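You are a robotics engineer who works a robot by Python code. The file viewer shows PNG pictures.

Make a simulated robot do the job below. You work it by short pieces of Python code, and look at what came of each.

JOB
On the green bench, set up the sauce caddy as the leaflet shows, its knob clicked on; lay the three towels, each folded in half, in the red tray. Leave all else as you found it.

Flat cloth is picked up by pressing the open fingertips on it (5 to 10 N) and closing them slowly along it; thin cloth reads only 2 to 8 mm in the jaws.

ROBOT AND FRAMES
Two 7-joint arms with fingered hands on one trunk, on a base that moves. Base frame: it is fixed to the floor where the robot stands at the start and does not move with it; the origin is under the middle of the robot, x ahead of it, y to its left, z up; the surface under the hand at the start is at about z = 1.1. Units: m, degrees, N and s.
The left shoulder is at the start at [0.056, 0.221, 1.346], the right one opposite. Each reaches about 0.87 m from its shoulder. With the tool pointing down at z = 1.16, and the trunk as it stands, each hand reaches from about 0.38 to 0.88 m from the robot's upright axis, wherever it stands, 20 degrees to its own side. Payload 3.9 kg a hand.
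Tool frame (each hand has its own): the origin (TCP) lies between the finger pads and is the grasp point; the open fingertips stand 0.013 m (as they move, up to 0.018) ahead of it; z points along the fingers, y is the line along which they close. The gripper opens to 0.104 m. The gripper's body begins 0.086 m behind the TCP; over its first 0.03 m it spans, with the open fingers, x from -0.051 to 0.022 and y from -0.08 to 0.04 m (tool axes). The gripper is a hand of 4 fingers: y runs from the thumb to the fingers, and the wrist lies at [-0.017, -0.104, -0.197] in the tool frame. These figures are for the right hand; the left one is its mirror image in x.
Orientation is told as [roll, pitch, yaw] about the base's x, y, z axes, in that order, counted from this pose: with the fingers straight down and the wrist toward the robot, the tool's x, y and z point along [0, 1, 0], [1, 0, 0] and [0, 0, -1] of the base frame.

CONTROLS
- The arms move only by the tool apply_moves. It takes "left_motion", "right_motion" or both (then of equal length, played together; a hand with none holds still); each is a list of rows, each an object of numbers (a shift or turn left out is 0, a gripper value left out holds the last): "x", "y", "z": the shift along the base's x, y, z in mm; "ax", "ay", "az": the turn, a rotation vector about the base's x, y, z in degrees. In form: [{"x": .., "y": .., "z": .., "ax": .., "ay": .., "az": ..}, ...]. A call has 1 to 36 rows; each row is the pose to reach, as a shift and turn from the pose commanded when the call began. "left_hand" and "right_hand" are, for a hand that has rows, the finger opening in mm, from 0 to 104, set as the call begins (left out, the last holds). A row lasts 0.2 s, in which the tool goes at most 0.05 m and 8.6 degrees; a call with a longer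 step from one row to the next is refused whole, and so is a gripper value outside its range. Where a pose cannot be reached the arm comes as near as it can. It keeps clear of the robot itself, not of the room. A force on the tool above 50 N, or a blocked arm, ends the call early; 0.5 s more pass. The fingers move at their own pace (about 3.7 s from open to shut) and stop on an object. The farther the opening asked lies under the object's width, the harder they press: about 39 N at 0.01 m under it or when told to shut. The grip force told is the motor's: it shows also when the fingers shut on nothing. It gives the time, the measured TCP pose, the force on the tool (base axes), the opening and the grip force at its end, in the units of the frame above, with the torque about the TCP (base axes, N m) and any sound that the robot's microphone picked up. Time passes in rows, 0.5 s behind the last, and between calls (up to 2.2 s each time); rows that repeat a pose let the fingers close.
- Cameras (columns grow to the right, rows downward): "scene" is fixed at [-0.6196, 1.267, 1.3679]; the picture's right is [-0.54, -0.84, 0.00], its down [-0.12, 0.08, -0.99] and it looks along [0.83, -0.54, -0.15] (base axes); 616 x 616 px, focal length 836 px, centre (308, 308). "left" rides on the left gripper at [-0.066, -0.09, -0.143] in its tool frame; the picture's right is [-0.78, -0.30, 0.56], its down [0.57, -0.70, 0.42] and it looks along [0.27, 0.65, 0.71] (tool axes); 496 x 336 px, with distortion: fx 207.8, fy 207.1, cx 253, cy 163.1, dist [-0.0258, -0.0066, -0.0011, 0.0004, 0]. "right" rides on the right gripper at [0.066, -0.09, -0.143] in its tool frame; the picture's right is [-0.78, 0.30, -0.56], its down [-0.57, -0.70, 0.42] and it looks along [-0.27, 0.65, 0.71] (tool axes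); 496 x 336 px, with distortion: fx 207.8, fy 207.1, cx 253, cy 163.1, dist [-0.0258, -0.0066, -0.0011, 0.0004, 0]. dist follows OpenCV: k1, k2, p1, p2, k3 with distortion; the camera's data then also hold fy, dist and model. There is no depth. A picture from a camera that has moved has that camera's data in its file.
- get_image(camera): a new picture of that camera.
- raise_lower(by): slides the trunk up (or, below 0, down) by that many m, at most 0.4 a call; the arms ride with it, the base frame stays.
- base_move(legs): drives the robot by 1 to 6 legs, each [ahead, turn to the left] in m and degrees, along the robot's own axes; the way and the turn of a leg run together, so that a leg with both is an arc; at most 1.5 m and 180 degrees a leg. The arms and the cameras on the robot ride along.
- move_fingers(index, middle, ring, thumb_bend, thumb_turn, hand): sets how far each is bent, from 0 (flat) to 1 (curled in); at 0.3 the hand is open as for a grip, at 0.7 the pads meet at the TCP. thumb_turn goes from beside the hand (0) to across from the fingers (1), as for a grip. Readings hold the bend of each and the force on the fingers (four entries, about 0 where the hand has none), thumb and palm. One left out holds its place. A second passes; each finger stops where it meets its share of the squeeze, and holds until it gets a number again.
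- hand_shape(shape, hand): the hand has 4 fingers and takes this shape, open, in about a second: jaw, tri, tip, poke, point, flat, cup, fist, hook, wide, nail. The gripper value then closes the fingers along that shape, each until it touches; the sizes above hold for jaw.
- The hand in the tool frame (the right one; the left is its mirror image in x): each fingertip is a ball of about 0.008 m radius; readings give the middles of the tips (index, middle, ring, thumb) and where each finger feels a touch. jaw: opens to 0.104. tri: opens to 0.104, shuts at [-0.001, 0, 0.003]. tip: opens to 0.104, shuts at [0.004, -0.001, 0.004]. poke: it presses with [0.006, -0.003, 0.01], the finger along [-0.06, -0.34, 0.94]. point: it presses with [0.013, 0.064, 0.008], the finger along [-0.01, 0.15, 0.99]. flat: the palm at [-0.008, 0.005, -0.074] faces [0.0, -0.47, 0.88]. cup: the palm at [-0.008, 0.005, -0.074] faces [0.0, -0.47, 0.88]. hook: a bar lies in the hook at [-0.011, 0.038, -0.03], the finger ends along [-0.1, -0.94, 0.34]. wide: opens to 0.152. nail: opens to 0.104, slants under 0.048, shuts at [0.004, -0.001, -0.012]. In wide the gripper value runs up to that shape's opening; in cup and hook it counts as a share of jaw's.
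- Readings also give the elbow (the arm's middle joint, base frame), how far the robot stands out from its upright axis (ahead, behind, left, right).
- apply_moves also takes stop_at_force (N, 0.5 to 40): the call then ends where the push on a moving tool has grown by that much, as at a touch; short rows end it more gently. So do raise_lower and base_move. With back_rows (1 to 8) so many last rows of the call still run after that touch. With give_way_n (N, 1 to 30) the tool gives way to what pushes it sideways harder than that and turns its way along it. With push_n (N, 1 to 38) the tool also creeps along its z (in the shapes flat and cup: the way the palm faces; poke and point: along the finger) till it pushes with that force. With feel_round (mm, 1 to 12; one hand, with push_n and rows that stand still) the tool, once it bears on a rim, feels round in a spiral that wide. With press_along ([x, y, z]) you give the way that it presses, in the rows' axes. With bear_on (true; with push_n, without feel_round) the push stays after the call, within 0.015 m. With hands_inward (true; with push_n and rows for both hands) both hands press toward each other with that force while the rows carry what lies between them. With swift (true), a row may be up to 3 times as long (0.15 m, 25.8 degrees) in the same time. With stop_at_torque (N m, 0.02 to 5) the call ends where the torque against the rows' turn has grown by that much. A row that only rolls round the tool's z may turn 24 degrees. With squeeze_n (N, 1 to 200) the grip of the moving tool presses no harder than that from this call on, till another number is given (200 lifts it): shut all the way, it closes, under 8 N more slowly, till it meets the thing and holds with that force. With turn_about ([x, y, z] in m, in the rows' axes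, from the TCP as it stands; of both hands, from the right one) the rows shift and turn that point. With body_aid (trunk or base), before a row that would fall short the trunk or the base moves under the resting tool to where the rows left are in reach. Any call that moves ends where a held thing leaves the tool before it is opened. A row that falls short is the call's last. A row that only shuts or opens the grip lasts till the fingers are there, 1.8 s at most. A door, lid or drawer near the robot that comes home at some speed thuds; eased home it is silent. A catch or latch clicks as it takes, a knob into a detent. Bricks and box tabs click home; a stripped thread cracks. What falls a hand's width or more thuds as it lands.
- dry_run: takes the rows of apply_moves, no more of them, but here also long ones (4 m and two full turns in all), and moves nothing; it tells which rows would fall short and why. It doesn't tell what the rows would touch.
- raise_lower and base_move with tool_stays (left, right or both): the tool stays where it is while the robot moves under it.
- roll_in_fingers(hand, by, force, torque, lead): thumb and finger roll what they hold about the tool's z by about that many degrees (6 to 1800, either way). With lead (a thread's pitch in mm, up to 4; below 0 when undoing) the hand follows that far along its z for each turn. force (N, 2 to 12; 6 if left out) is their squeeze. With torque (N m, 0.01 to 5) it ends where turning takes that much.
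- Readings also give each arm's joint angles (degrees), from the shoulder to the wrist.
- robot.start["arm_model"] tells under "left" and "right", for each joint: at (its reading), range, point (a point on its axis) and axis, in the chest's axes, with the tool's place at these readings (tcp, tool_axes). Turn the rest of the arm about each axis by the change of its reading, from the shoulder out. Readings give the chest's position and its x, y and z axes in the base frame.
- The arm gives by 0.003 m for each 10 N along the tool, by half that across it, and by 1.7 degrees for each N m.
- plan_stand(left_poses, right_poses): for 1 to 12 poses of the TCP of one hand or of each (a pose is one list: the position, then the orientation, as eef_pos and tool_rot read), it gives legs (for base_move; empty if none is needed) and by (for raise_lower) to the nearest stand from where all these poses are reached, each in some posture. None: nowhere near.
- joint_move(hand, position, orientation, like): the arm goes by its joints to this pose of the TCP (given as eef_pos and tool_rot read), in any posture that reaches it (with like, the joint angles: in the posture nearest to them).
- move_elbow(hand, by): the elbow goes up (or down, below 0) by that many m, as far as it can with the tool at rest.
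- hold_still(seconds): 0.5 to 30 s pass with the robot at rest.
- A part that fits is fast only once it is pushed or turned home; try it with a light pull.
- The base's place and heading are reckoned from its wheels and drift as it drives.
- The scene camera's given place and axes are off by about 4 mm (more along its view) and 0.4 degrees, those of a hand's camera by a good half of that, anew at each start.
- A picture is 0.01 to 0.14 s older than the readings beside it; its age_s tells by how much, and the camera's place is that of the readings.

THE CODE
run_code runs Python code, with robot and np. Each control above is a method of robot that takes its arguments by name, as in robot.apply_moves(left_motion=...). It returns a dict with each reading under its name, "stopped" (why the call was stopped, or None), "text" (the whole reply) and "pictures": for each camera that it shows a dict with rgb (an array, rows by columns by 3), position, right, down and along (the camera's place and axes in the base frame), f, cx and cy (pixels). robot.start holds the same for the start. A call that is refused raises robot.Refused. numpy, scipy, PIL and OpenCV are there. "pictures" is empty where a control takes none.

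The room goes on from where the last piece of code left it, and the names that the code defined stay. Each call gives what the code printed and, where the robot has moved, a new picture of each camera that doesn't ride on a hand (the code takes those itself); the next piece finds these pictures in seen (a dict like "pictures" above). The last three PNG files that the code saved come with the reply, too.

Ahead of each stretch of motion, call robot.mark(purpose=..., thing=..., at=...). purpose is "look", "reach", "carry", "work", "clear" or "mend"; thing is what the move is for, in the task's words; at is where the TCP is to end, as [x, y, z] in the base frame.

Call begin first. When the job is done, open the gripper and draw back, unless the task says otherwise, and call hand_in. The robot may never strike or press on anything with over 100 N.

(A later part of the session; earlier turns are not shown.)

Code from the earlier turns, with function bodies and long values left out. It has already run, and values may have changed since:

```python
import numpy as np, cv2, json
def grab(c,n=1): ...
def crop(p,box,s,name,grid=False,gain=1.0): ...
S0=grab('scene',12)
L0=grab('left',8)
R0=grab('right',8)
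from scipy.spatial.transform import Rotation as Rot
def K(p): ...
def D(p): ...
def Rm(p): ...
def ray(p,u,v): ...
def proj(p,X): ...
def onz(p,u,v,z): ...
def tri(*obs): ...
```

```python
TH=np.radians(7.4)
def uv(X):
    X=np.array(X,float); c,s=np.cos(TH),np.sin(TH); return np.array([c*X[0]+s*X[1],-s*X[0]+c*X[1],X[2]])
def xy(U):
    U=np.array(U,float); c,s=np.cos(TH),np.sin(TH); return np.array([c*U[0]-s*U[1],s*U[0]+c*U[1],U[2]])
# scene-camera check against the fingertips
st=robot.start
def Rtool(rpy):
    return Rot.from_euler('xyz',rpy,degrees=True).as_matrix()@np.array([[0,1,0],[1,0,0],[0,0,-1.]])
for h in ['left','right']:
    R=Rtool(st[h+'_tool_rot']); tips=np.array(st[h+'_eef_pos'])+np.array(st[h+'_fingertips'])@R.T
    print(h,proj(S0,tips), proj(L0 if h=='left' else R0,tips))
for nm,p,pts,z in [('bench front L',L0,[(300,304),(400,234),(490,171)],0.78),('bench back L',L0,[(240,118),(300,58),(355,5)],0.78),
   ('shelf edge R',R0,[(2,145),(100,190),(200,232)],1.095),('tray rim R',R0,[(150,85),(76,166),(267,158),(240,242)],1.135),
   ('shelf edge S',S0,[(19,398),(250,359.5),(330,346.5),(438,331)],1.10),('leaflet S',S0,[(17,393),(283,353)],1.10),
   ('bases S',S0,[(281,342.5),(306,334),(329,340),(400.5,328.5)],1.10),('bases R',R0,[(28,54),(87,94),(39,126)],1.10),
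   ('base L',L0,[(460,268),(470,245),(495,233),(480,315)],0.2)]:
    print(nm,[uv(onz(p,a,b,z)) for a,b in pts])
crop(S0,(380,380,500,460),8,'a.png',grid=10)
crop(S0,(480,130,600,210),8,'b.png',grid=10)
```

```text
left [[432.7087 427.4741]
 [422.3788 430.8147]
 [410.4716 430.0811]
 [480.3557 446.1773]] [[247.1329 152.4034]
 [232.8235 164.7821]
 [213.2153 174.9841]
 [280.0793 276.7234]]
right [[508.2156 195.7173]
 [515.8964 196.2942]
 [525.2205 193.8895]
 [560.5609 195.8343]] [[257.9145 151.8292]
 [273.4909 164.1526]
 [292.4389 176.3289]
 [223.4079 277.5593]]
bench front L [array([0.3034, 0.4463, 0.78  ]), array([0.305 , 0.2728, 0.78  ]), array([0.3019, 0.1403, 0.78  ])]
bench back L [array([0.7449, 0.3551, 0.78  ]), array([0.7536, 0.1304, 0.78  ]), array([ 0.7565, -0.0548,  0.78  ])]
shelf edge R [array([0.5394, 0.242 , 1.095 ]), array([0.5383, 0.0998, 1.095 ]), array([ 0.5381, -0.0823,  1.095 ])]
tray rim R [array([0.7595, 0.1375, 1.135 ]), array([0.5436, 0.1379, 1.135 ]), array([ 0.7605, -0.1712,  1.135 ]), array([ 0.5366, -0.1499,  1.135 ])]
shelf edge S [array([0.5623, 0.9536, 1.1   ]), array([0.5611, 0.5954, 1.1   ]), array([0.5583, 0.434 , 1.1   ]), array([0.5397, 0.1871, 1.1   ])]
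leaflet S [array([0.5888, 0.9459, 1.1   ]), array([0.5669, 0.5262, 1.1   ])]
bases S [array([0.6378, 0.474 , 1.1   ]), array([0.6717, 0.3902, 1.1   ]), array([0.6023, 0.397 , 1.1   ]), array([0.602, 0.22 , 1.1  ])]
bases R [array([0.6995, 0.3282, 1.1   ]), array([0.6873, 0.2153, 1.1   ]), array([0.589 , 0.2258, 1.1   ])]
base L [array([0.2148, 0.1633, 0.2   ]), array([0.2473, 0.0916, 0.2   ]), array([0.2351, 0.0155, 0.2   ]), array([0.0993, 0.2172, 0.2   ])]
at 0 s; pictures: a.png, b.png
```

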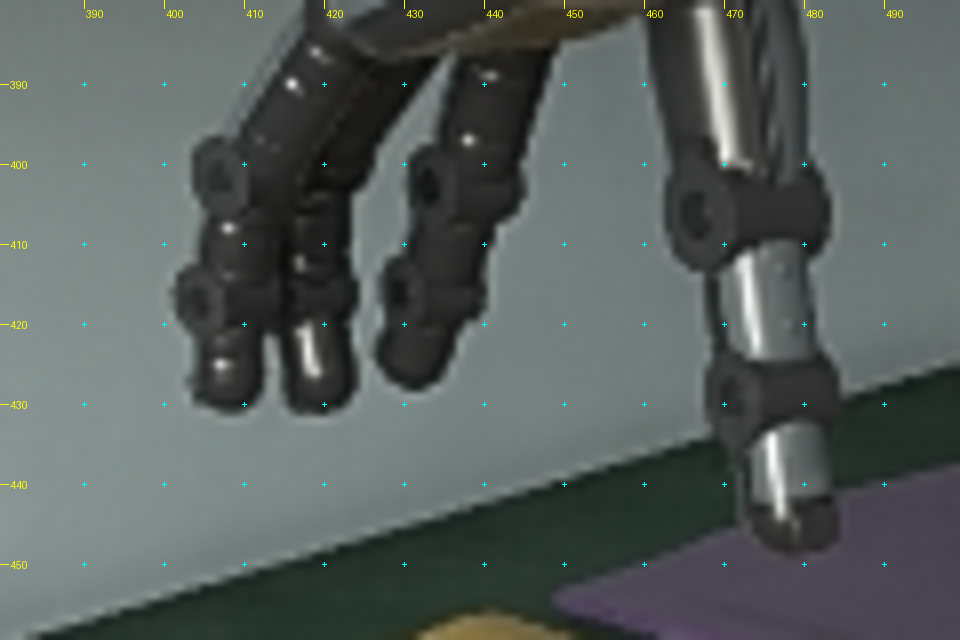

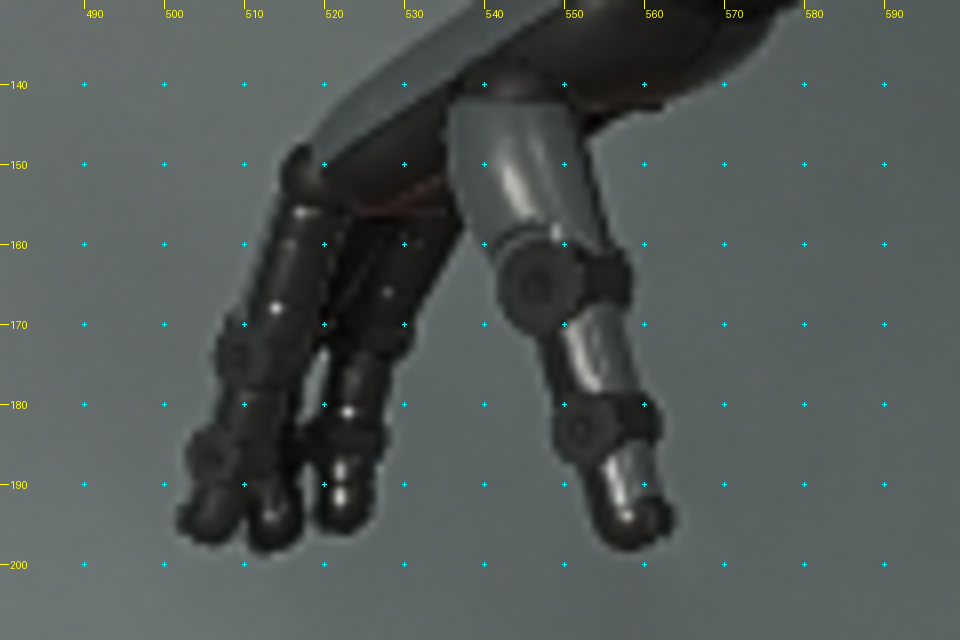

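```python
from scipy.optimize import least_squares
AM=robot.start['arm_model']
def fk(h,q):
    m=AM[h]; R=np.eye(3); t=np.zeros(3); pts=[]
    for i in range(7):
        p=np.array(m['point'][i]); a=np.array(m['axis'][i]); a=a/np.linalg.norm(a)
        pts.append(R@p+t)
        Ri=cv2.Rodrigues(a*np.radians(q[i]-m['at'][i]))[0]
        t=R@(p-Ri@p)+t; R=R@Ri
    return R@np.array(m['tcp'])+t, R@np.array(m['tool_axes']).T, np.array(pts)
def Rz(d): return Rot.from_euler('z',d,degrees=True).as_matrix()
def ik(h,P,R,stand,q0,w=0.02):
    # stand=(x,y,heading,chest z) in base frame
    C=Rz(stand[2]); o=np.array([stand[0],stand[1],stand[3]])
    Pc=C.T@(np.array(P)-o); Rc=C.T@R
    lo,hi=np.array(AM[h]['range']).T; q0=np.clip(np.array(q0,float),lo+2.1,hi-2.1)
    def f(q):
        p,r,_=fk(h,q); return np.r_[(p-Pc)*1000,cv2.Rodrigues(r@Rc.T)[0].ravel()*57.3*3,(q-q0)*w]
    s=least_squares(f,q0,bounds=(lo+2,hi-2),max_nfev=60)
    e=f(s.x); pts=fk(h,s.x)[2]@C.T+o
    return s.x,np.linalg.norm(e[:6]),pts
def Rb(yaw=0,pitch=0,roll=0): return Rtool([roll,pitch,yaw+7.4])
qL=np.array(st['left_joint angles']); qR=np.array(st['right_joint angles'])
tL={'post':([.59,.32,1.25],0),'postup':([.59,.32,1.31],0),'roll':([.695,.22,1.19],-20),'rollup':([.695,.22,1.25],-20),'knob':([.59,.226,1.112],0),'hot':([.70,.33,1.22],0),'hotup':([.70,.33,1.33],0),'tangy':([.7,.49,1.22],0),'posthole':([.41,.63,.94],10),'hothole':([.47,.888,.91],30),'hotholeup':([.47,.888,1.08],30),'rubhole':([.383,.89,.86],30),'mintshole':([.383,.706,.86],0)}
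for sb in [(0.03,0.25,0,1.34),(0.03,0.30,0,1.34),(0.03,0.25,0,1.40)]:
    s=xy([sb[0],sb[1],0]); stand=(s[0],s[1],sb[2]+7.4,sb[3]); print(sb)
    for k,(U,yaw) in tL.items():
        q,e,pts=ik('left',xy(U),Rb(yaw),stand,[20,30,0,80,20,-80,0]); print('  ',k,np.round(q),round(e,1),uv(pts[3]).round(2))
def onu(p,a,b,u):
    o,d=ray(p,a,b); o=uv(o); d=uv(d); return o+d*(u-o[0])/d[0]
print('leg',onu(S0,503,600,.34),onu(S0,503,600,.72),uv(onz(L0,272,333,0)),uv(onz(L0,272,333,0.7)))
print('chili',tri((S0,502.5,280),(R0,273,183)),uv(tri((S0,502.5,280),(R0,273,183))[0]),'picks',uv(tri((S0,521.5,278),(R0,267,203))[0]))
```

```text
(0.03, 0.25, 0, 1.34)
   post [  52.   30.  -31.  119.   32. -113.   56.] 0.0 [0.36 0.56 1.21]
   postup [  64.   38.  -33.  117.   47. -113.   62.] 0.0 [0.38 0.58 1.28]
   roll [ 54.  -1. -20.  82.  13. -93.  20.] 0.0 [0.35 0.42 1.19]
   rollup [ 62.   0. -17.  81.  16. -98.  20.] 0.0 [0.37 0.41 1.22]
   knob [  31.   -5.  -33.  102.  -11. -100.   39.] 0.0 [0.27 0.41 1.1 ]
   hot [  52.    6.  -14.   89.    6. -102.   29.] 0.0 [0.36 0.45 1.19]
   hotup [  68.    8.  -11.   83.   11. -110.   28.] 0.0 [0.39 0.44 1.26]
   tangy [  46.   21.   -3.   95.   18. -101.   17.] 0.0 [0.34 0.54 1.18]
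   posthole [-29.  10.   8. 131.  13. -67.   4.] 0.0 [-0.02  0.52  1.08]
   hothole [ -3.  28.  29.  86.  25. -60.   1.] 0.0 [0.11 0.62 1.09]
   hotholeup [  4.  33.  39. 102.  26. -87.   2.] 0.0 [0.14 0.64 1.11]
   rubhole [-14.  22.  34.  91.  30. -54.  -6.] 0.0 [0.05 0.6  1.08]
   mintshole [-29.  16.  18. 115.  36. -56. -21.] 0.0 [-0.03  0.55  1.09]
(0.03, 0.3, 0, 1.34)
   post [  57.   25.  -37.  114.   31. -113.   61.] 0.0 [0.37 0.58 1.22]
   postup [  69.   33.  -38.  113.   46. -113.   67.] 0.0 [0.39 0.6  1.29]
   roll [ 59.  -2. -26.  76.  15. -90.  26.] 0.0 [0.36 0.45 1.21]
   rollup [ 66.  -4. -19.  74.  14. -95.  23.] 0.0 [0.37 0.43 1.24]
   knob [ 35. -10. -36.  94. -13. -99.  43.] 0.0 [0.27 0.44 1.12]
   hot [  55.    1.  -17.   84.    3. -101.   32.] 0.0 [0.36 0.48 1.2 ]
   hotup [  71.    4.  -13.   79.    9. -109.   32.] 0.0 [0.39 0.47 1.27]
   tangy [  47.   16.   -7.   95.   14. -102.   21.] 0.0 [0.35 0.56 1.18]
   posthole [-31.  10.  -2. 133.   3. -66.  11.] 0.0 [-0.03  0.56  1.08]
   hothole [ -6.  22.  27.  96.  19. -62.   6.] 0.0 [0.09 0.64 1.08]
   hotholeup [  2.  27.  36. 111.  22. -90.   6.] 0.0 [0.13 0.67 1.09]
   rubhole [-18.  16.  30.  99.  23. -55.  -1.] 0.0 [0.03 0.61 1.07]
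   mintshole [-33.  15.  10. 120.  28. -53. -13.] 0.0 [-0.04  0.59  1.09]
(0.03, 0.25, 0, 1.4)
   post [  36.    3.  -22.  114.   -2. -112.   31.] 0.0 [0.3  0.45 1.18]
   postup [  52.   30.  -31.  119.   32. -113.   56.] 0.0 [0.36 0.56 1.27]
   roll [ 48.  -2. -22.  81.  10. -86.  19.] 0.0 [0.33 0.42 1.22]
   rollup [ 54.  -1. -20.  82.  13. -93.  20.] 0.0 [0.35 0.42 1.25]
   knob [ 24.  -4. -36.  99. -14. -92.  41.] 0.0 [0.24 0.42 1.15]
   hot [ 45.   5. -17.  89.   3. -95.  29.] 0.0 [0.33 0.46 1.22]
   hotup [  59.    7.  -13.   87.    8. -106.   29.] 0.0 [0.38 0.45 1.28]
   tangy [ 39.  19.  -5.  96.  15. -95.  17.] 0.0 [0.32 0.54 1.21]
   posthole [-30.  10.   5. 122.  11. -57.   3.] 0.0 [-0.03  0.52  1.14]
   hothole [ -3.  27.  26.  77.  25. -50.   1.] 0.0 [0.11 0.62 1.15]
   hotholeup [ -0.  30.  36.  98.  25. -77.   2.] 0.0 [0.12 0.63 1.16]
   rubhole [-13.  23.  29.  79.  32. -44.  -7.] 0.0 [0.06 0.6  1.14]
   mintshole [-28.  18.  13. 104.  37. -46. -22.] 0.0 [-0.02  0.56  1.15]
leg [0.34   0.2376 0.6747] [ 0.72   -0.29    0.3418] [0.3671 0.9725 0.    ] [0.2995 0.556  0.7   ]
chili (array([ 0.7021, -0.1008,  1.1528]), [1.8, 1.8]) [ 0.6833 -0.1903  1.1528] picks [ 0.622  -0.1762  1.1633]
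at 0 s; pictures: none, as the robot has not moved
```

```python
for z in [0.1,0.2,0.3]:
    P=[onz(L0,a,b,z) for a,b in [(495,233),(480,238),(468,246),(461,258),(459,270),(462,285),(470,302),(482,320),(492,333)]]+[onz(R0,a,b,z) for a,b in [(24,333),(32,326),(45,322),(60,324),(75,329)]]
    print(z,[(round(p[0],3),round(p[1],3),round(np.hypot(p[0],p[1]),3)) for p in P])
print(onu(S0,494,600,.32),onu(S0,511,600,.32),onu(S0,499,600,.32))
tR={'chili':([.683,-.19,1.17],-10),'chiliup':([.683,-.19,1.25],-10)}
tR2={'chilihole':([.383,.83,.86],60),'chiliholeup':([.383,.83,.98],60),'pickshole':([.383,.768,.85],60)}
for sb,T in [((0.0,0.27,0,1.34),tR),((0,0.27,20,1.34),tR),((0.0,0.27,45,1.34),tR2),((0.0,0.27,55,1.34),tR2),((0.0,0.27,55,1.25),tR2),((0.0,0.32,45,1.25),tR2),((0.0,0.32,0,1.34),tR)]:
    s=xy([sb[0],sb[1],0]); stand=(s[0],s[1],sb[2]+7.4,sb[3]); print(sb)
    for k,(U,yaw) in T.items():
        q,e,pts=ik('right',xy(U),Rb(yaw),stand,[30,30,0,80,0,-80,0]); print('  ',k,np.round(q),round(e,1),uv(pts[3]).round(2))
tL2={'chili':([.683,-.19,1.17],-50),'picks':([.622,-.176,1.15],-50)}
for sb,T in [((0.0,0.2,-45,1.34),tL2),((0.0,0.2,-55,1.34),tL2),((0.0,0.25,-60,1.34),tL2)]:
    s=xy([sb[0],sb[1],0]); stand=(s[0],s[1],sb[2]+7.4,sb[3]); print(sb)
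    for k,(U,yaw) in T.items():
        q,e,pts=ik('left',xy(U),Rb(yaw),stand,[30,30,0,80,0,-80,0]); print('  ',k,np.round(q),round(e,1),uv(pts[3]).round(2))
```

```text
0.1 [(np.float64(0.233), np.float64(0.014), np.float64(0.233)), (np.float64(0.24), np.float64(0.06), np.float64(0.247)), (np.float64(0.235), np.float64(0.107), np.float64(0.258)), (np.float64(0.213), np.float64(0.15), np.float64(0.261)), (np.float64(0.185), np.float64(0.181), np.float64(0.259)), (np.float64(0.145), np.float64(0.204), np.float64(0.25)), (np.float64(0.096), np.float64(0.217), np.float64(0.237)), (np.float64(0.041), np.float64(0.221), np.float64(0.225)), (np.float64(-0.0), np.float64(0.219), np.float64(0.219)), (np.float64(0.14), np.float64(0.206), np.float64(0.249)), (np.float64(0.173), np.float64(0.196), np.float64(0.262)), (np.float64(0.204), np.float64(0.162), np.float64(0.261)), (np.float64(0.219), np.float64(0.106), np.float64(0.243)), (np.float64(0.223), np.float64(0.04), np.float64(0.227))]
0.2 [(np.float64(0.231), np.float64(0.046), np.float64(0.236)), (np.float64(0.238), np.float64(0.087), np.float64(0.253)), (np.float64(0.233), np.float64(0.129), np.float64(0.267)), (np.float64(0.214), np.float64(0.168), np.float64(0.272)), (np.float64(0.189), np.float64(0.196), np.float64(0.272)), (np.float64(0.152), np.float64(0.216), np.float64(0.265)), (np.float64(0.107), np.float64(0.228), np.float64(0.252)), (np.float64(0.058), np.float64(0.232), np.float64(0.239)), (np.float64(0.021), np.float64(0.23), np.float64(0.231)), (np.float64(0.159), np.float64(0.198), np.float64(0.254)), (np.float64(0.19), np.float64(0.189), np.float64(0.268)), (np.float64(0.219), np.float64(0.157), np.float64(0.27)), (np.float64(0.233), np.float64(0.105), np.float64(0.255)), (np.float64(0.237), np.float64(0.043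), np.float64(0.24))]
0.3 [(np.float64(0.23), np.float64(0.077), np.float64(0.242)), (np.float64(0.236), np.float64(0.114), np.float64(0.262)), (np.float64(0.232), np.float64(0.151), np.float64(0.277)), (np.float64(0.214), np.float64(0.186), np.float64(0.284)), (np.float64(0.192), np.float64(0.211), np.float64(0.285)), (np.float64(0.159), np.float64(0.229), np.float64(0.279)), (np.float64(0.119), np.float64(0.24), np.float64(0.268)), (np.float64(0.075), np.float64(0.243), np.float64(0.254)), (np.float64(0.042), np.float64(0.242), np.float64(0.245)), (np.float64(0.179), np.float64(0.19), np.float64(0.261)), (np.float64(0.207), np.float64(0.181), np.float64(0.275)), (np.float64(0.234), np.float64(0.152), np.float64(0.279)), (np.float64(0.246), np.float64(0.104), np.float64(0.267)), (np.float64(0.25), np.float64(0.047), np.float64(0.254))]
[0.32   0.2895 0.7004] [0.32   0.2434 0.6847] [0.32   0.2762 0.6959]
(0.0, 0.27, 0, 1.34)
   chili [ 43.  30.  14.  76.  18. -88.   1.] 0.0 [ 0.3  -0.07  1.19]
   chiliup [ 52.  33.  14.  74.  19. -96.   1.] 0.0 [ 0.32 -0.08  1.24]
(0, 0.27, 20, 1.34)
   chili [ 24.  39.  41.  89.  19. -96.  -5.] 0.0 [ 0.33 -0.04  1.16]
   chiliup [  33.   45.   40.   86.   18. -104.   -5.] 0.0 [ 0.37 -0.05  1.2 ]
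(0.0, 0.27, 45, 1.34)
   chilihole [ 61. -14. -79.  17.  36. -33.  55.] 0.6 [0.27 0.42 1.2 ]
   chiliholeup [ 49. -11. -34.  52.   1. -62.  37.] 0.0 [0.29 0.39 1.16]
   pickshole [ 32. -12. -31.  50. -12. -48.  35.] 0.0 [0.26 0.34 1.11]
(0.0, 0.27, 55, 1.34)
   chilihole [ 39.  -6. -28.  44.  -8. -48.  41.] 0.1 [0.28 0.4  1.13]
   chiliholeup [ 37.  -8. -20.  66.  -9. -68.  30.] 0.0 [0.27 0.4  1.13]
   pickshole [ 22.  -7. -22.  64. -15. -52.  31.] 0.0 [0.25 0.34 1.08]
(0.0, 0.27, 55, 1.25)
   chilihole [ 36.  -9. -21.  62. -10. -63.  31.] 0.0 [0.27 0.39 1.03]
   chiliholeup [ 43.  -4. -23.  75.  -2. -81.  31.] 0.0 [0.3  0.41 1.05]
   pickshole [ 23.  -5. -23.  79. -11. -68.  28.] 0.0 [0.26 0.34 0.99]
(0.0, 0.32, 45, 1.25)
   chilihole [ 35.  -8. -35.  66.  -4. -65.  34.] 0.0 [0.28 0.39 1.03]
   chiliholeup [ 42.  -7. -31.  78.  -0. -82.  31.] 0.0 [0.3  0.41 1.05]
   pickshole [ 21.  -8. -32.  82. -10. -68.  26.] 0.0 [0.25 0.34 0.99]
(0.0, 0.32, 0, 1.34)
   chili [ 46.  35.  16.  68.  22. -85.  -4.] 0.0 [ 0.3  -0.04  1.21]
   chiliup [ 55.  38.  16.  66.  22. -92.  -4.] 0.0 [ 0.32 -0.05  1.26]
(0.0, 0.2, -45, 1.34)
   chili [ 56.  13.  -1.  67.  13. -84.   8.] 0.0 [0.41 0.13 1.21]
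   picks [ 46.   9.  -4.  84.   9. -90.  12.] 0.0 [0.38 0.14 1.16]
(0.0, 0.2, -55, 1.34)
   chili [ 46.  22.   5.  80.  15. -89.   9.] 0.0 [0.43 0.12 1.18]
   picks [ 37.  15.   4.  94.   9. -95.  11.] 0.0 [0.39 0.13 1.14]
(0.0, 0.25, -60, 1.34)
   chili [ 48.  23.   7.  73.  12. -87.   9.] 0.0 [0.42 0.12 1.2 ]
   picks [ 39.  17.   6.  89.   8. -92.  13.] 0.0 [0.39 0.14 1.15]
at 0 s; pictures: none, as the robot has not moved
```

```python
robot.mark(purpose='reach',thing='sauce caddy parts',at=[0.224,0.737,0.98])
r=robot.base_move(legs=[[0,95.5],[0.30,0],[0,-88.1]])
print(r['text'])
last=r
S1=grab('scene',8); L1=grab('left',8); R1=grab('right',8)
crop(L1,(0,0,496,336),3,'a.png',grid=20,gain=1.2)
crop(R1,(0,0,496,336),3,'b.png',grid=20,gain=1.2)
```

```text
t: 9.6
left_eef_pos: [0.2713, 0.7277, 0.9801]
left_tool_rot: [0.1, 0.3, 4.2]
left_contact_force: [-0.3, 0.3, 0.1]
left_ft_torque: [-0.04, -0.04, -0.02]
left_finger_gap: 0.1035
left_gripper_force: 0.1
left_shape: jaw
left_bend: [0.3, 0.3, 0.3, 0.3, 0.98]
left_finger forces: [0.1, 0.0, 0.0, 0.0, 0.0, 0.0]
left_fingertips: [[-0.0112, 0.059, 0.0029], [0.0103, 0.0593, 0.005], [0.0345, 0.06, 0.0], [0.0006, -0.0598, 0.0005]]
left_joint angles: [-44.3, 18.9, 17.8, 142.6, 34.8, -65.5, -6.3]
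left_elbow: [-0.1541, 0.601, 1.135]
right_eef_pos: [0.4892, 0.3645, 1.3444]
right_tool_rot: [-0.4, -0.2, 3.9]
right_contact_force: [0.2, -0.2, 0.1]
right_ft_torque: [0.02, 0.03, 0.01]
right_finger_gap: 0.1037
right_gripper_force: 0.1
right_shape: jaw
right_bend: [0.3, 0.3, 0.3, 0.3, 0.98]
right_finger forces: [0.0, 0.0, 0.0, 0.0, 0.0, 0.0]
right_fingertips: [[0.0117, 0.0593, 0.0027], [-0.0108, 0.0603, 0.0042], [-0.035, 0.06, -0.0004], [-0.0003, -0.0601, 0.0011]]
right_joint angles: [100.2, 48.3, -58.0, 98.7, -105.2, 97.2, -110.9]
right_elbow: [0.3569, 0.01, 1.4599]
trunk travel left (down, up): [-0.793, 0.147]
robot x, y, heading: [-0.0047, 0.3067, 3.9]
stands out: [0.58, 0.24, 0.45, 0.39]
chest position: [-0.0077, 0.3053, 1.3406]
chest axes: [[0.9977, 0.0684, -0.0002], [-0.0684, 0.9977, 0.0002], [0.0002, -0.0002, 1.0]]
at 10 s; pictures: scene, a.png, b.png
```

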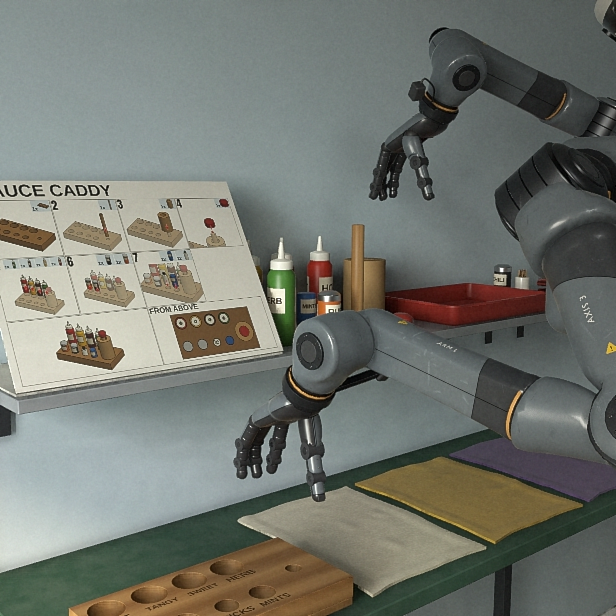

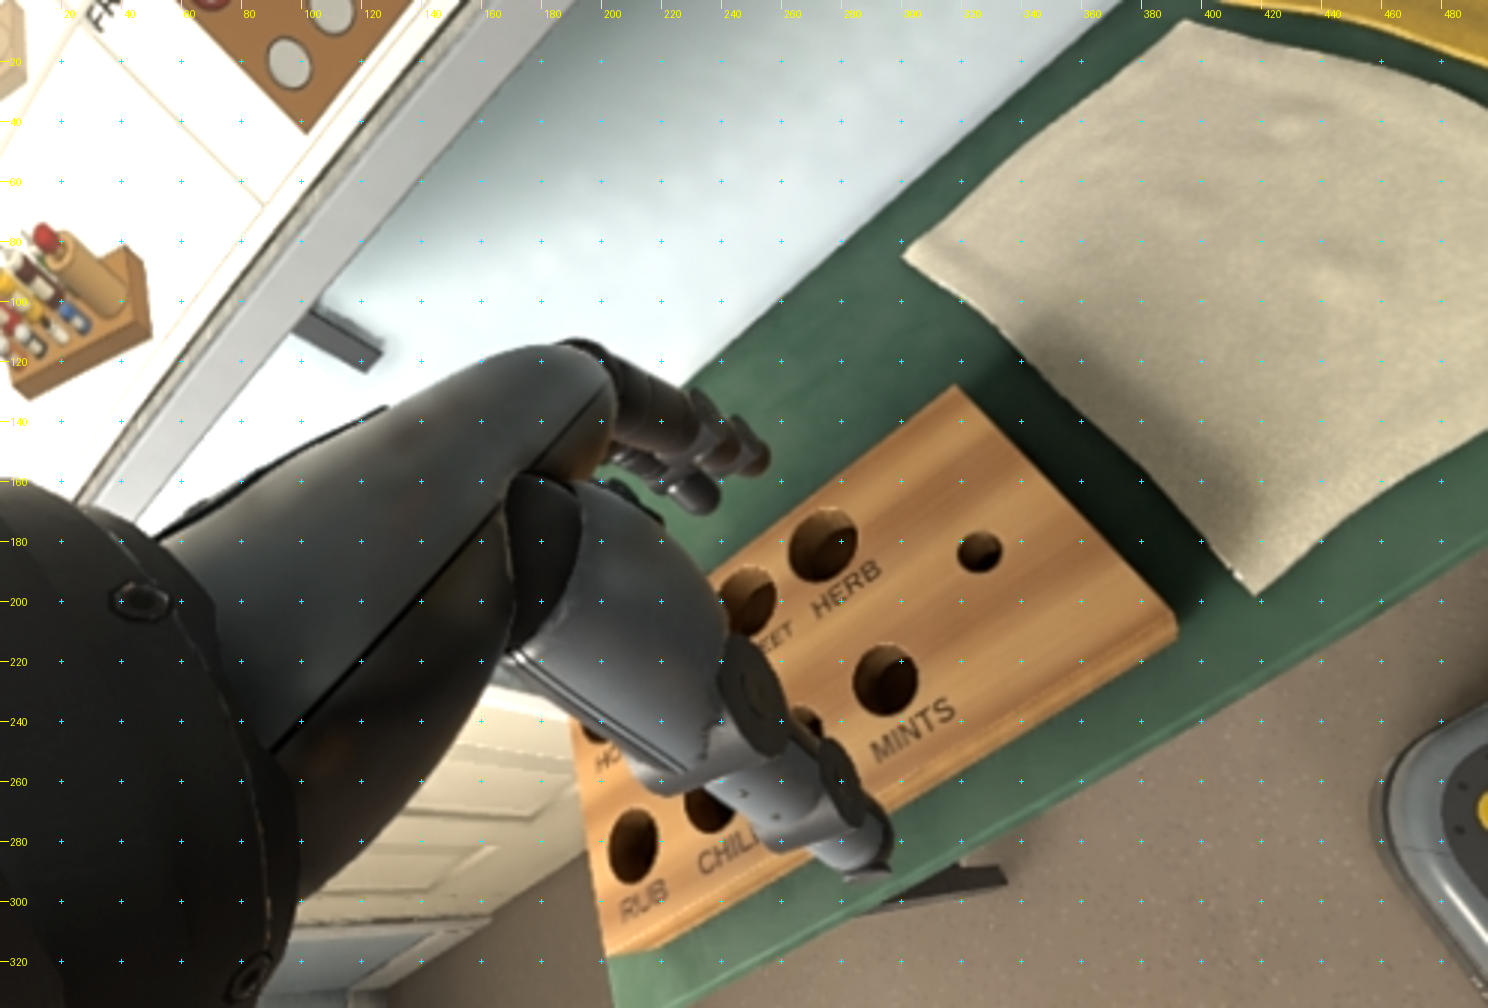

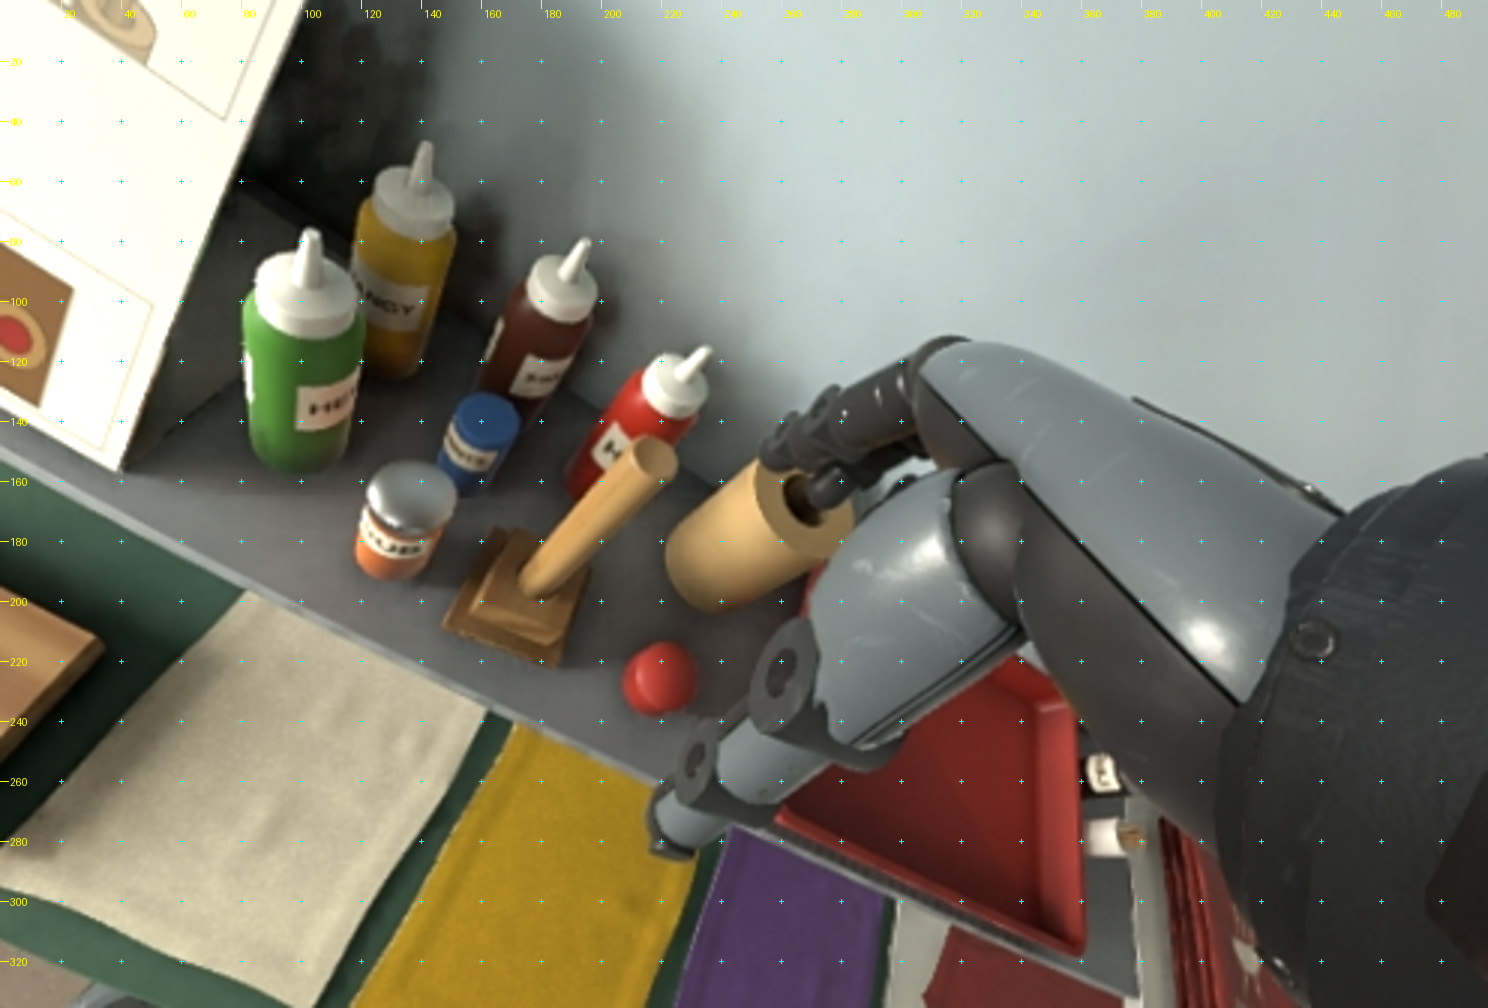

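```python
crop(R1,(70,35,250,245),6,'a.png',grid=10,gain=1.3)
crop(L1,(180,70,440,330),5,'b.png',grid=10,gain=1.0)
crop(S1,(220,130,460,520),3.5,'c.png',grid=20,gain=1.3)
for h in ['left','right']:
    R=Rtool(last[h+'_tool_rot']); tips=np.array(last[h+'_eef_pos'])+np.array(last[h+'_fingertips'])@R.T
    print(h,proj(S1,tips))
```

```text
left [[266.3493 471.9495]
 [253.0575 476.6466]
 [237.5241 476.6795]
 [312.2671 497.6856]]
right [[372.4835 197.462 ]
 [381.809  198.0869]
 [392.2075 195.2155]
 [426.3922 197.6557]]
at 10 s; pictures: a.png, b.png, c.png
```

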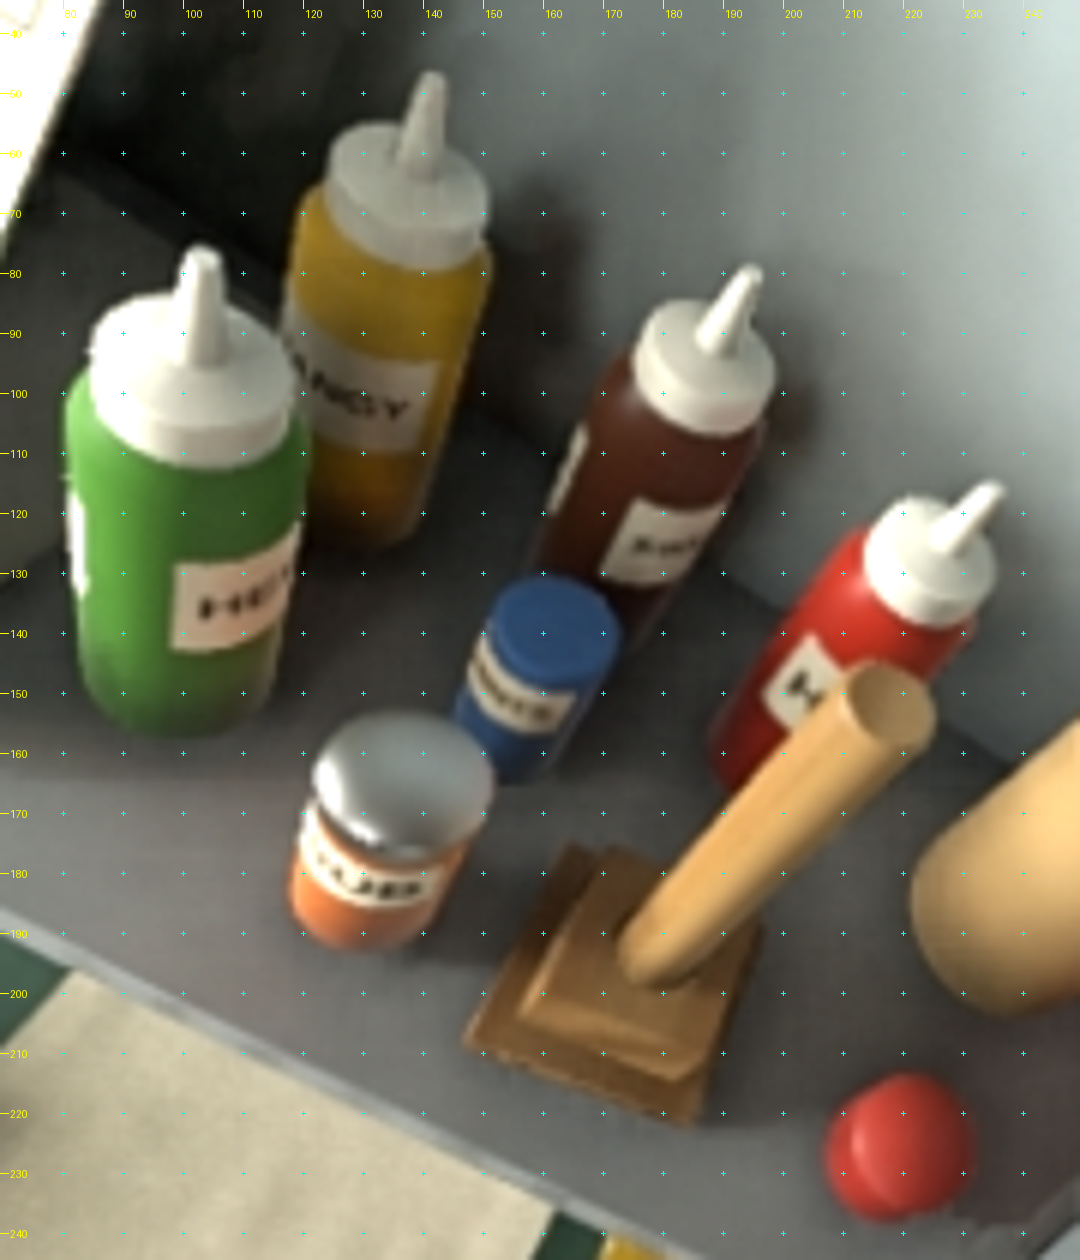

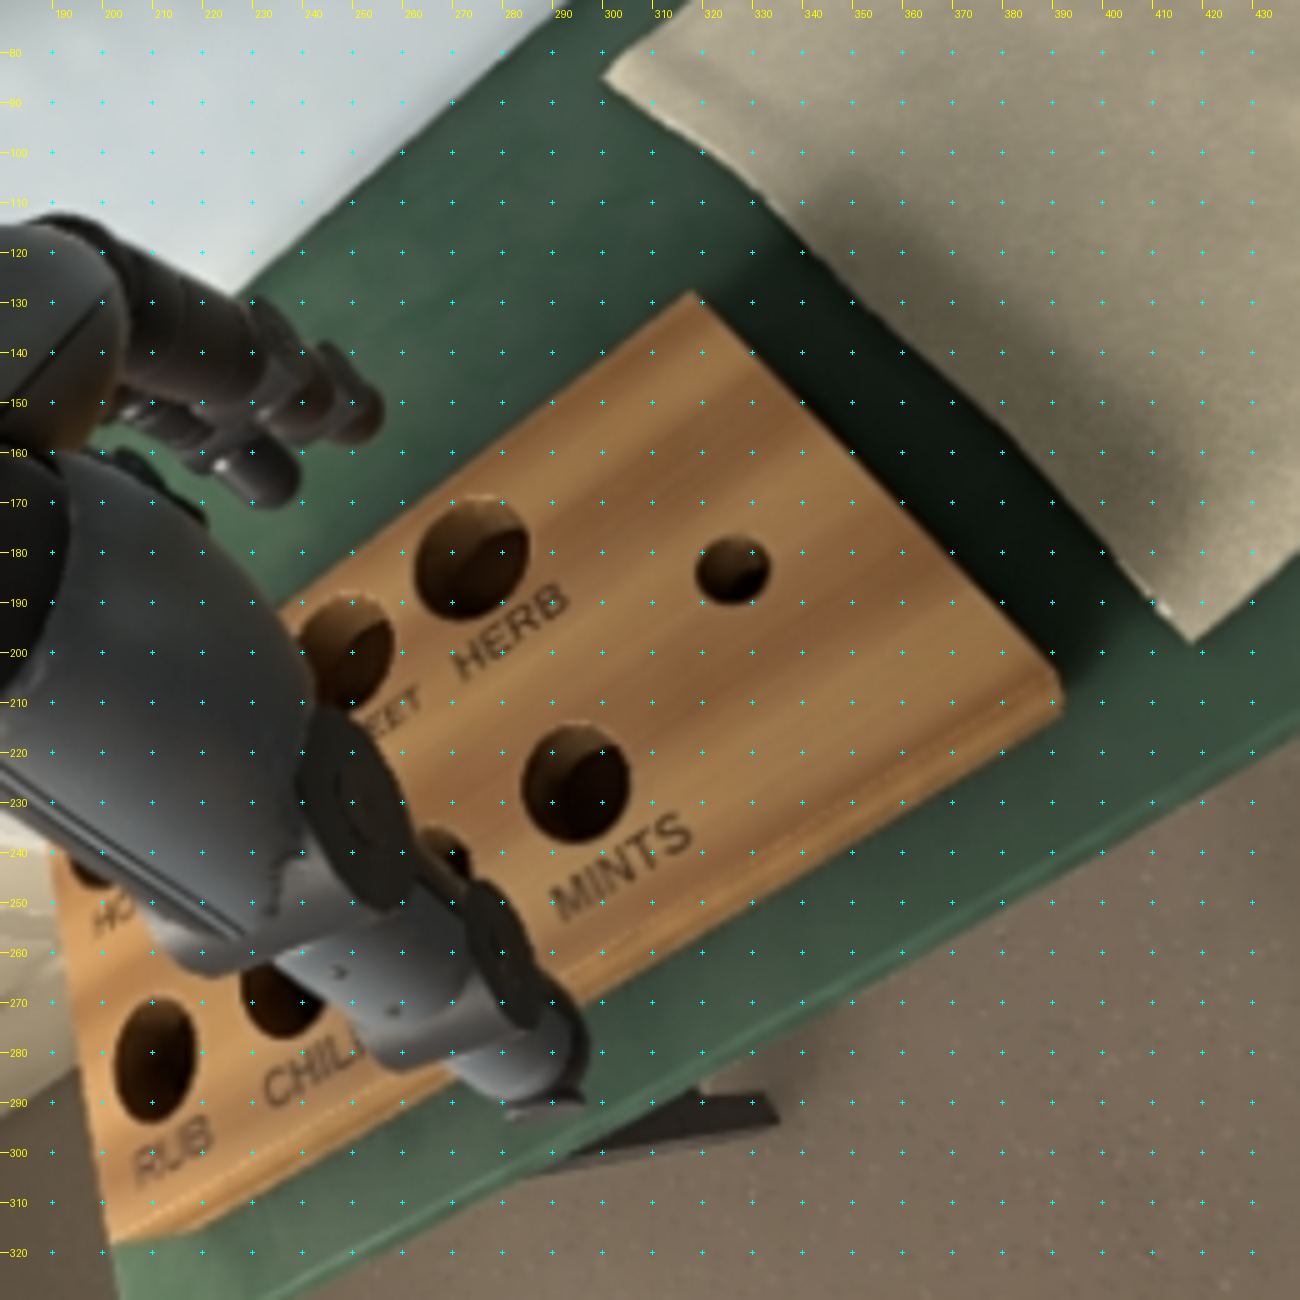

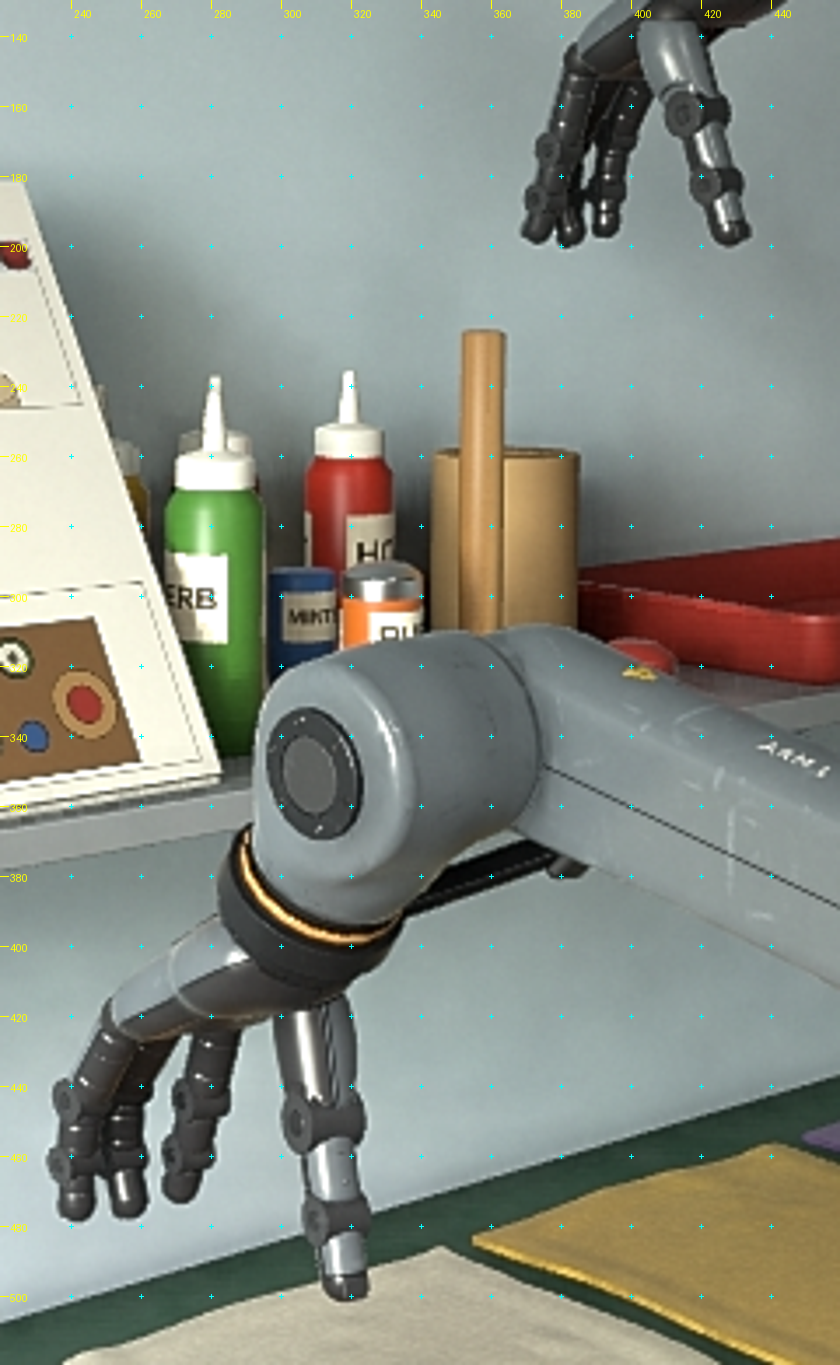

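```python
VIEWS={}; OBS={}; TIPS=[]
def addview(n,p,cam,stand,post): VIEWS[n]=dict(p=p,cam=cam,stand=stand,post=post)
addview('S',S0,'scene',0,None); addview('L0',L0,'left',0,'l0'); addview('R0',R0,'right',0,'r0'); addview('L1',L1,'left',1,'l0'); addview('R1',R1,'right',1,'r0')
def ob(pt,**k): OBS.setdefault(pt,{}).update(k)
ob('wFR',S=(346,485.5),L0=(270,111.5),L1=(394.5,6)); ob('wNR',S=(486,546.5),L0=(375,227)); ob('wNL',S=(372.5,595.5),L0=(244,316.5),L1=(418,198))
ob('wFL',S=(237,519.5),L1=(300,85))
ob('yFL',S=(354.5,483),L0=(277.5,104)); ob('yFR',S=(441,456),L0=(360,27)); ob('yNL',S=(494.5,542),L0=(388.5,213.5)); ob('yNR',S=(582,504),R0=(91,321)); ob('pNL',S=(588,500),R0=(103,322)); ob('pFL',S=(448.5,454),L0=(369,19))
ob('hPOST',S=(293,567.5),L0=(183.3,296.7),L1=(326.1,183.5)); ob('hHERB',S=(226.5,566.5),L0=(156.5,283.7),L1=(274,181)); ob('hSWEET',S=(189,580),L0=(139,298.3),L1=(248.3,199.7))
ob('hTANGY',S=(149,594),L0=(122.7,311.7)); ob('hHOT',S=(106,608.5),L0=(107.7,324.5)); ob('hMINTS',S=(262,591.3),L1=(294.7,225.8))
ob('bFR',S=(277.5,537),L0=(191,238),L1=(318,127.5),R1=(33.5,214.5)); ob('bNR',S=(352,576),L0=(212,328),L1=(391,204))
ob('rolltop',S=(364,259),R0=(88,37.5)); ob('posttop',S=(357.7,224.2),R1=(218,151.5))
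ob('herbtip',S=(281,237),R1=(103,77.5)); ob('hottip',S=(319.2,235.5),R1=(234.5,116)); ob('tangytip',S=(248.5,239.5),R1=(141.5,48)); ob('sweettip',S=(281,237),R1=(194.5,80))
ob('mintstop',S=(306,292.7),R1=(161.8,139.5)); ob('leafBR',S=(282.7,352),R1=(39.5,156.5),L0=(34.5,153))
ob('holderNR',S=(384.3,330.5),R1=(185.5,221.5),R0=(15,83.5)); ob('holderNL',S=(359.5,335),R1=(147.5,208))
ob('picktop',S=(522,269),R1=(379,279))
def tipobs(r,h,stand,post,px):
    R=Rtool(r[h+'_tool_rot']); tips=np.array(r[h+'_eef_pos'])+np.array(r[h+'_fingertips'])@R.T
    for t,q in zip(tips,px):
        if q is not None: TIPS.append((t,stand,post,q))
tipobs(st,'left',0,'l0',[(431,423.5),(419.3,426.5),(408,426.5),(478.7,443.5)]); tipobs(st,'right',0,'r0',[(506,193.5),(513.5,194.5),(522.3,192.3),(558.5,193.5)])
tipobs(last,'left',1,'l0',[(271,468),(256.3,472.3),(241.5,473),(318,494.5)]); tipobs(last,'right',1,'r0',[(372.7,195),(382.3,196),(392.7,193.5),(428.3,195)])
REF=1
def rv(v): return cv2.Rodrigues(np.array(v,float))[0]
PAR={}; PTS={}
def standT(par,k):
    if k==REF: return np.eye(3),np.zeros(3)
    a=par['st%d'%k]; return rv([0,0,a[2]]),np.array([a[0],a[1],0])
def corr(v,par=None):
    par=par or PAR
    if isinstance(v,str): v=VIEWS[v]
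    p=v['p']; U,_,Vt=np.linalg.svd(Rm(p).T); M=U@Vt; o=np.array(p['position'],float)
    c=par[v['cam']]; o=o+M@c[:3]; M=M@rv(c[3:])
    if v['post'] in par:
        e=par[v['post']]; o=o+e[:3]; M=rv(e[3:])@M
    R,t=standT(par,v['stand']); o=R@o+t; M=R@M
    q=dict(p); q['position']=o; q['right'],q['down'],q['along']=M.T; return q
EXTRA=[]
def BA(verbose=True):
    names=[];sig=[]
    def add(n,s):
        if n not in names: names.append(n); sig.append(np.array(s,float))
    d=np.radians(1)
    add('scene',[.004,.004,.007,.4*d,.4*d,.4*d]); add('left',[.002]*3+[.25*d]*3); add('right',[.002]*3+[.25*d]*3)
    for v in VIEWS.values():
        if v['stand']!=REF: add('st%d'%v['stand'],[.03,.03,3*d])
        if v['post']: add(v['post'],[.0015]*3+[.15*d]*3)
    pn=[k for k in OBS if len(OBS[k])>1]
    for k in pn:
        if k not in PTS: PTS[k]=tri(*[(VIEWS[n]['p'],*q) for n,q in OBS[k].items()])[0]
    x0=np.concatenate([PAR.get(n,np.zeros(len(s)))/s for n,s in zip(names,sig)]+[PTS[k]*100 for k in pn])
    def un(x):
        par={};i=0
        for n,s in zip(names,sig): par[n]=x[i:i+len(s)]*s; i+=len(s)
        return par,dict(zip(pn,x[i:].reshape(-1,3)/100)),i
    def f(x,rep=False):
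        par,pts,i=un(x); res=[x[:i]]; cams={n:corr(v,par) for n,v in VIEWS.items()}
        for n in VIEWS:
            ks=[k for k in pn if n in OBS[k]]
            if not ks: continue
            e=np.atleast_2d(proj(cams[n],[pts[k] for k in ks]))-np.array([OBS[k][n] for k in ks]); res.append(e.ravel()/0.5)
            if rep: print(n,'rms',round(float(np.sqrt((e**2).mean())),2),{k:ee.round(1).tolist() for k,ee in zip(ks,e) if np.linalg.norm(ee)>1})
        if TIPS:
            X=[]
            for t,sd,po,q in TIPS:
                R,tt=standT(par,sd); X.append(R@(t+par[po][:3])+tt)
            e=proj(cams['S'],X)-np.array([t[3] for t in TIPS]); res.append(e.ravel()/1.2)
            if rep: print('tips rms',np.sqrt((e**2).mean()))
        for g in EXTRA: res.append(np.atleast_1d(g(pts,par)))
        return np.concatenate(res)
    s=least_squares(f,x0,loss='soft_l1',f_scale=2.0,max_nfev=40)
    par,pts,i=un(s.x); PAR.update(par); PTS.update(pts)
    if verbose:
        f(s.x,True)
        for n in names: print(n,(par[n][:3]*1000).round(1) if len(par[n])==6 else (par[n]*[1000,1000,57.3]).round(2),np.degrees(par[n][3:]).round(2))
EXTRA.append(lambda P,par: np.array([P[k][2]-P['hPOST'][2] for k in ['hHERB','hSWEET','hTANGY','hHOT','hMINTS','bFR','bNR']])/0.0005)
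EXTRA.append(lambda P,par: np.array([P[k][2]-P['herbtip'][2] for k in ['hottip','tangytip','sweettip']])/0.001)
BA()
for k in PTS: print(k,uv(PTS[k]))
```

```text
S rms 0.6 {'herbtip': [0.3, 4.2]}
L0 rms 0.29 {'bFR': [-0.1, -1.0]}
R0 rms 9.52 {'holderNR': [-0.9, 26.9]}
L1 rms 0.34 {}
R1 rms 3.17 {'bFR': [-1.0, -2.6], 'holderNR': [14.1, -3.7]}
tips rms 0.5918110824342036
scene [-0.3  2.3 -2.5] [-0.13  0.12 -0.31]
left [ 0.8 -0.6  3.8] [0.41 0.04 0.32]
right [ 0.6  3.  -7. ] [ 0.11 -0.3  -0.11]
st0 [-0.22  7.75 -0.63] []
l0 [ 0.7 -1.5  0.1] [-0.01 -0.04 -0.16]
r0 [-0.6  1.3  0.1] [0.08 0.04 0.09]
wFR [0.6814 0.2776 0.7821]
wNR [0.3372 0.2922 0.7816]
wNL [0.3456 0.5459 0.7799]
wFL [0.6908 0.5318 0.7791]
yFL [0.6845 0.2515 0.7797]
yFR [ 0.6801 -0.0038  0.78  ]
yNL [0.3405 0.2657 0.7805]
yNR [0.3347 0.0095 0.7813]
pNL [ 0.3381 -0.0165  0.7813]
pFL [ 0.6817 -0.0312  0.778 ]
hPOST [0.4225 0.629  0.8194]
hHERB [0.4858 0.6989 0.8195]
hSWEET [0.4874 0.761  0.8192]
hTANGY [0.4881 0.824  0.8193]
hHOT [0.4891 0.8863 0.8195]
hMINTS [0.396  0.7051 0.8195]
bFR [0.518  0.579  0.8192]
bNR [0.3491 0.582  0.8194]
rolltop [0.693  0.2269 1.2182]
posttop [0.5996 0.3369 1.2918]
herbtip [0.6172 0.492  1.2678]
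hottip [0.7001 0.3356 1.2673]
tangytip [0.6999 0.4966 1.267 ]
sweettip [0.7119 0.4162 1.2674]
mintstop [0.6501 0.41   1.1731]
leafBR [0.5547 0.5401 1.1012]
holderNR [0.5903 0.2754 1.0994]
holderNL [0.5599 0.3671 1.1064]
picktop [ 0.6317 -0.1982  1.1759]
at 10 s; pictures: none, as the robot has not moved
```

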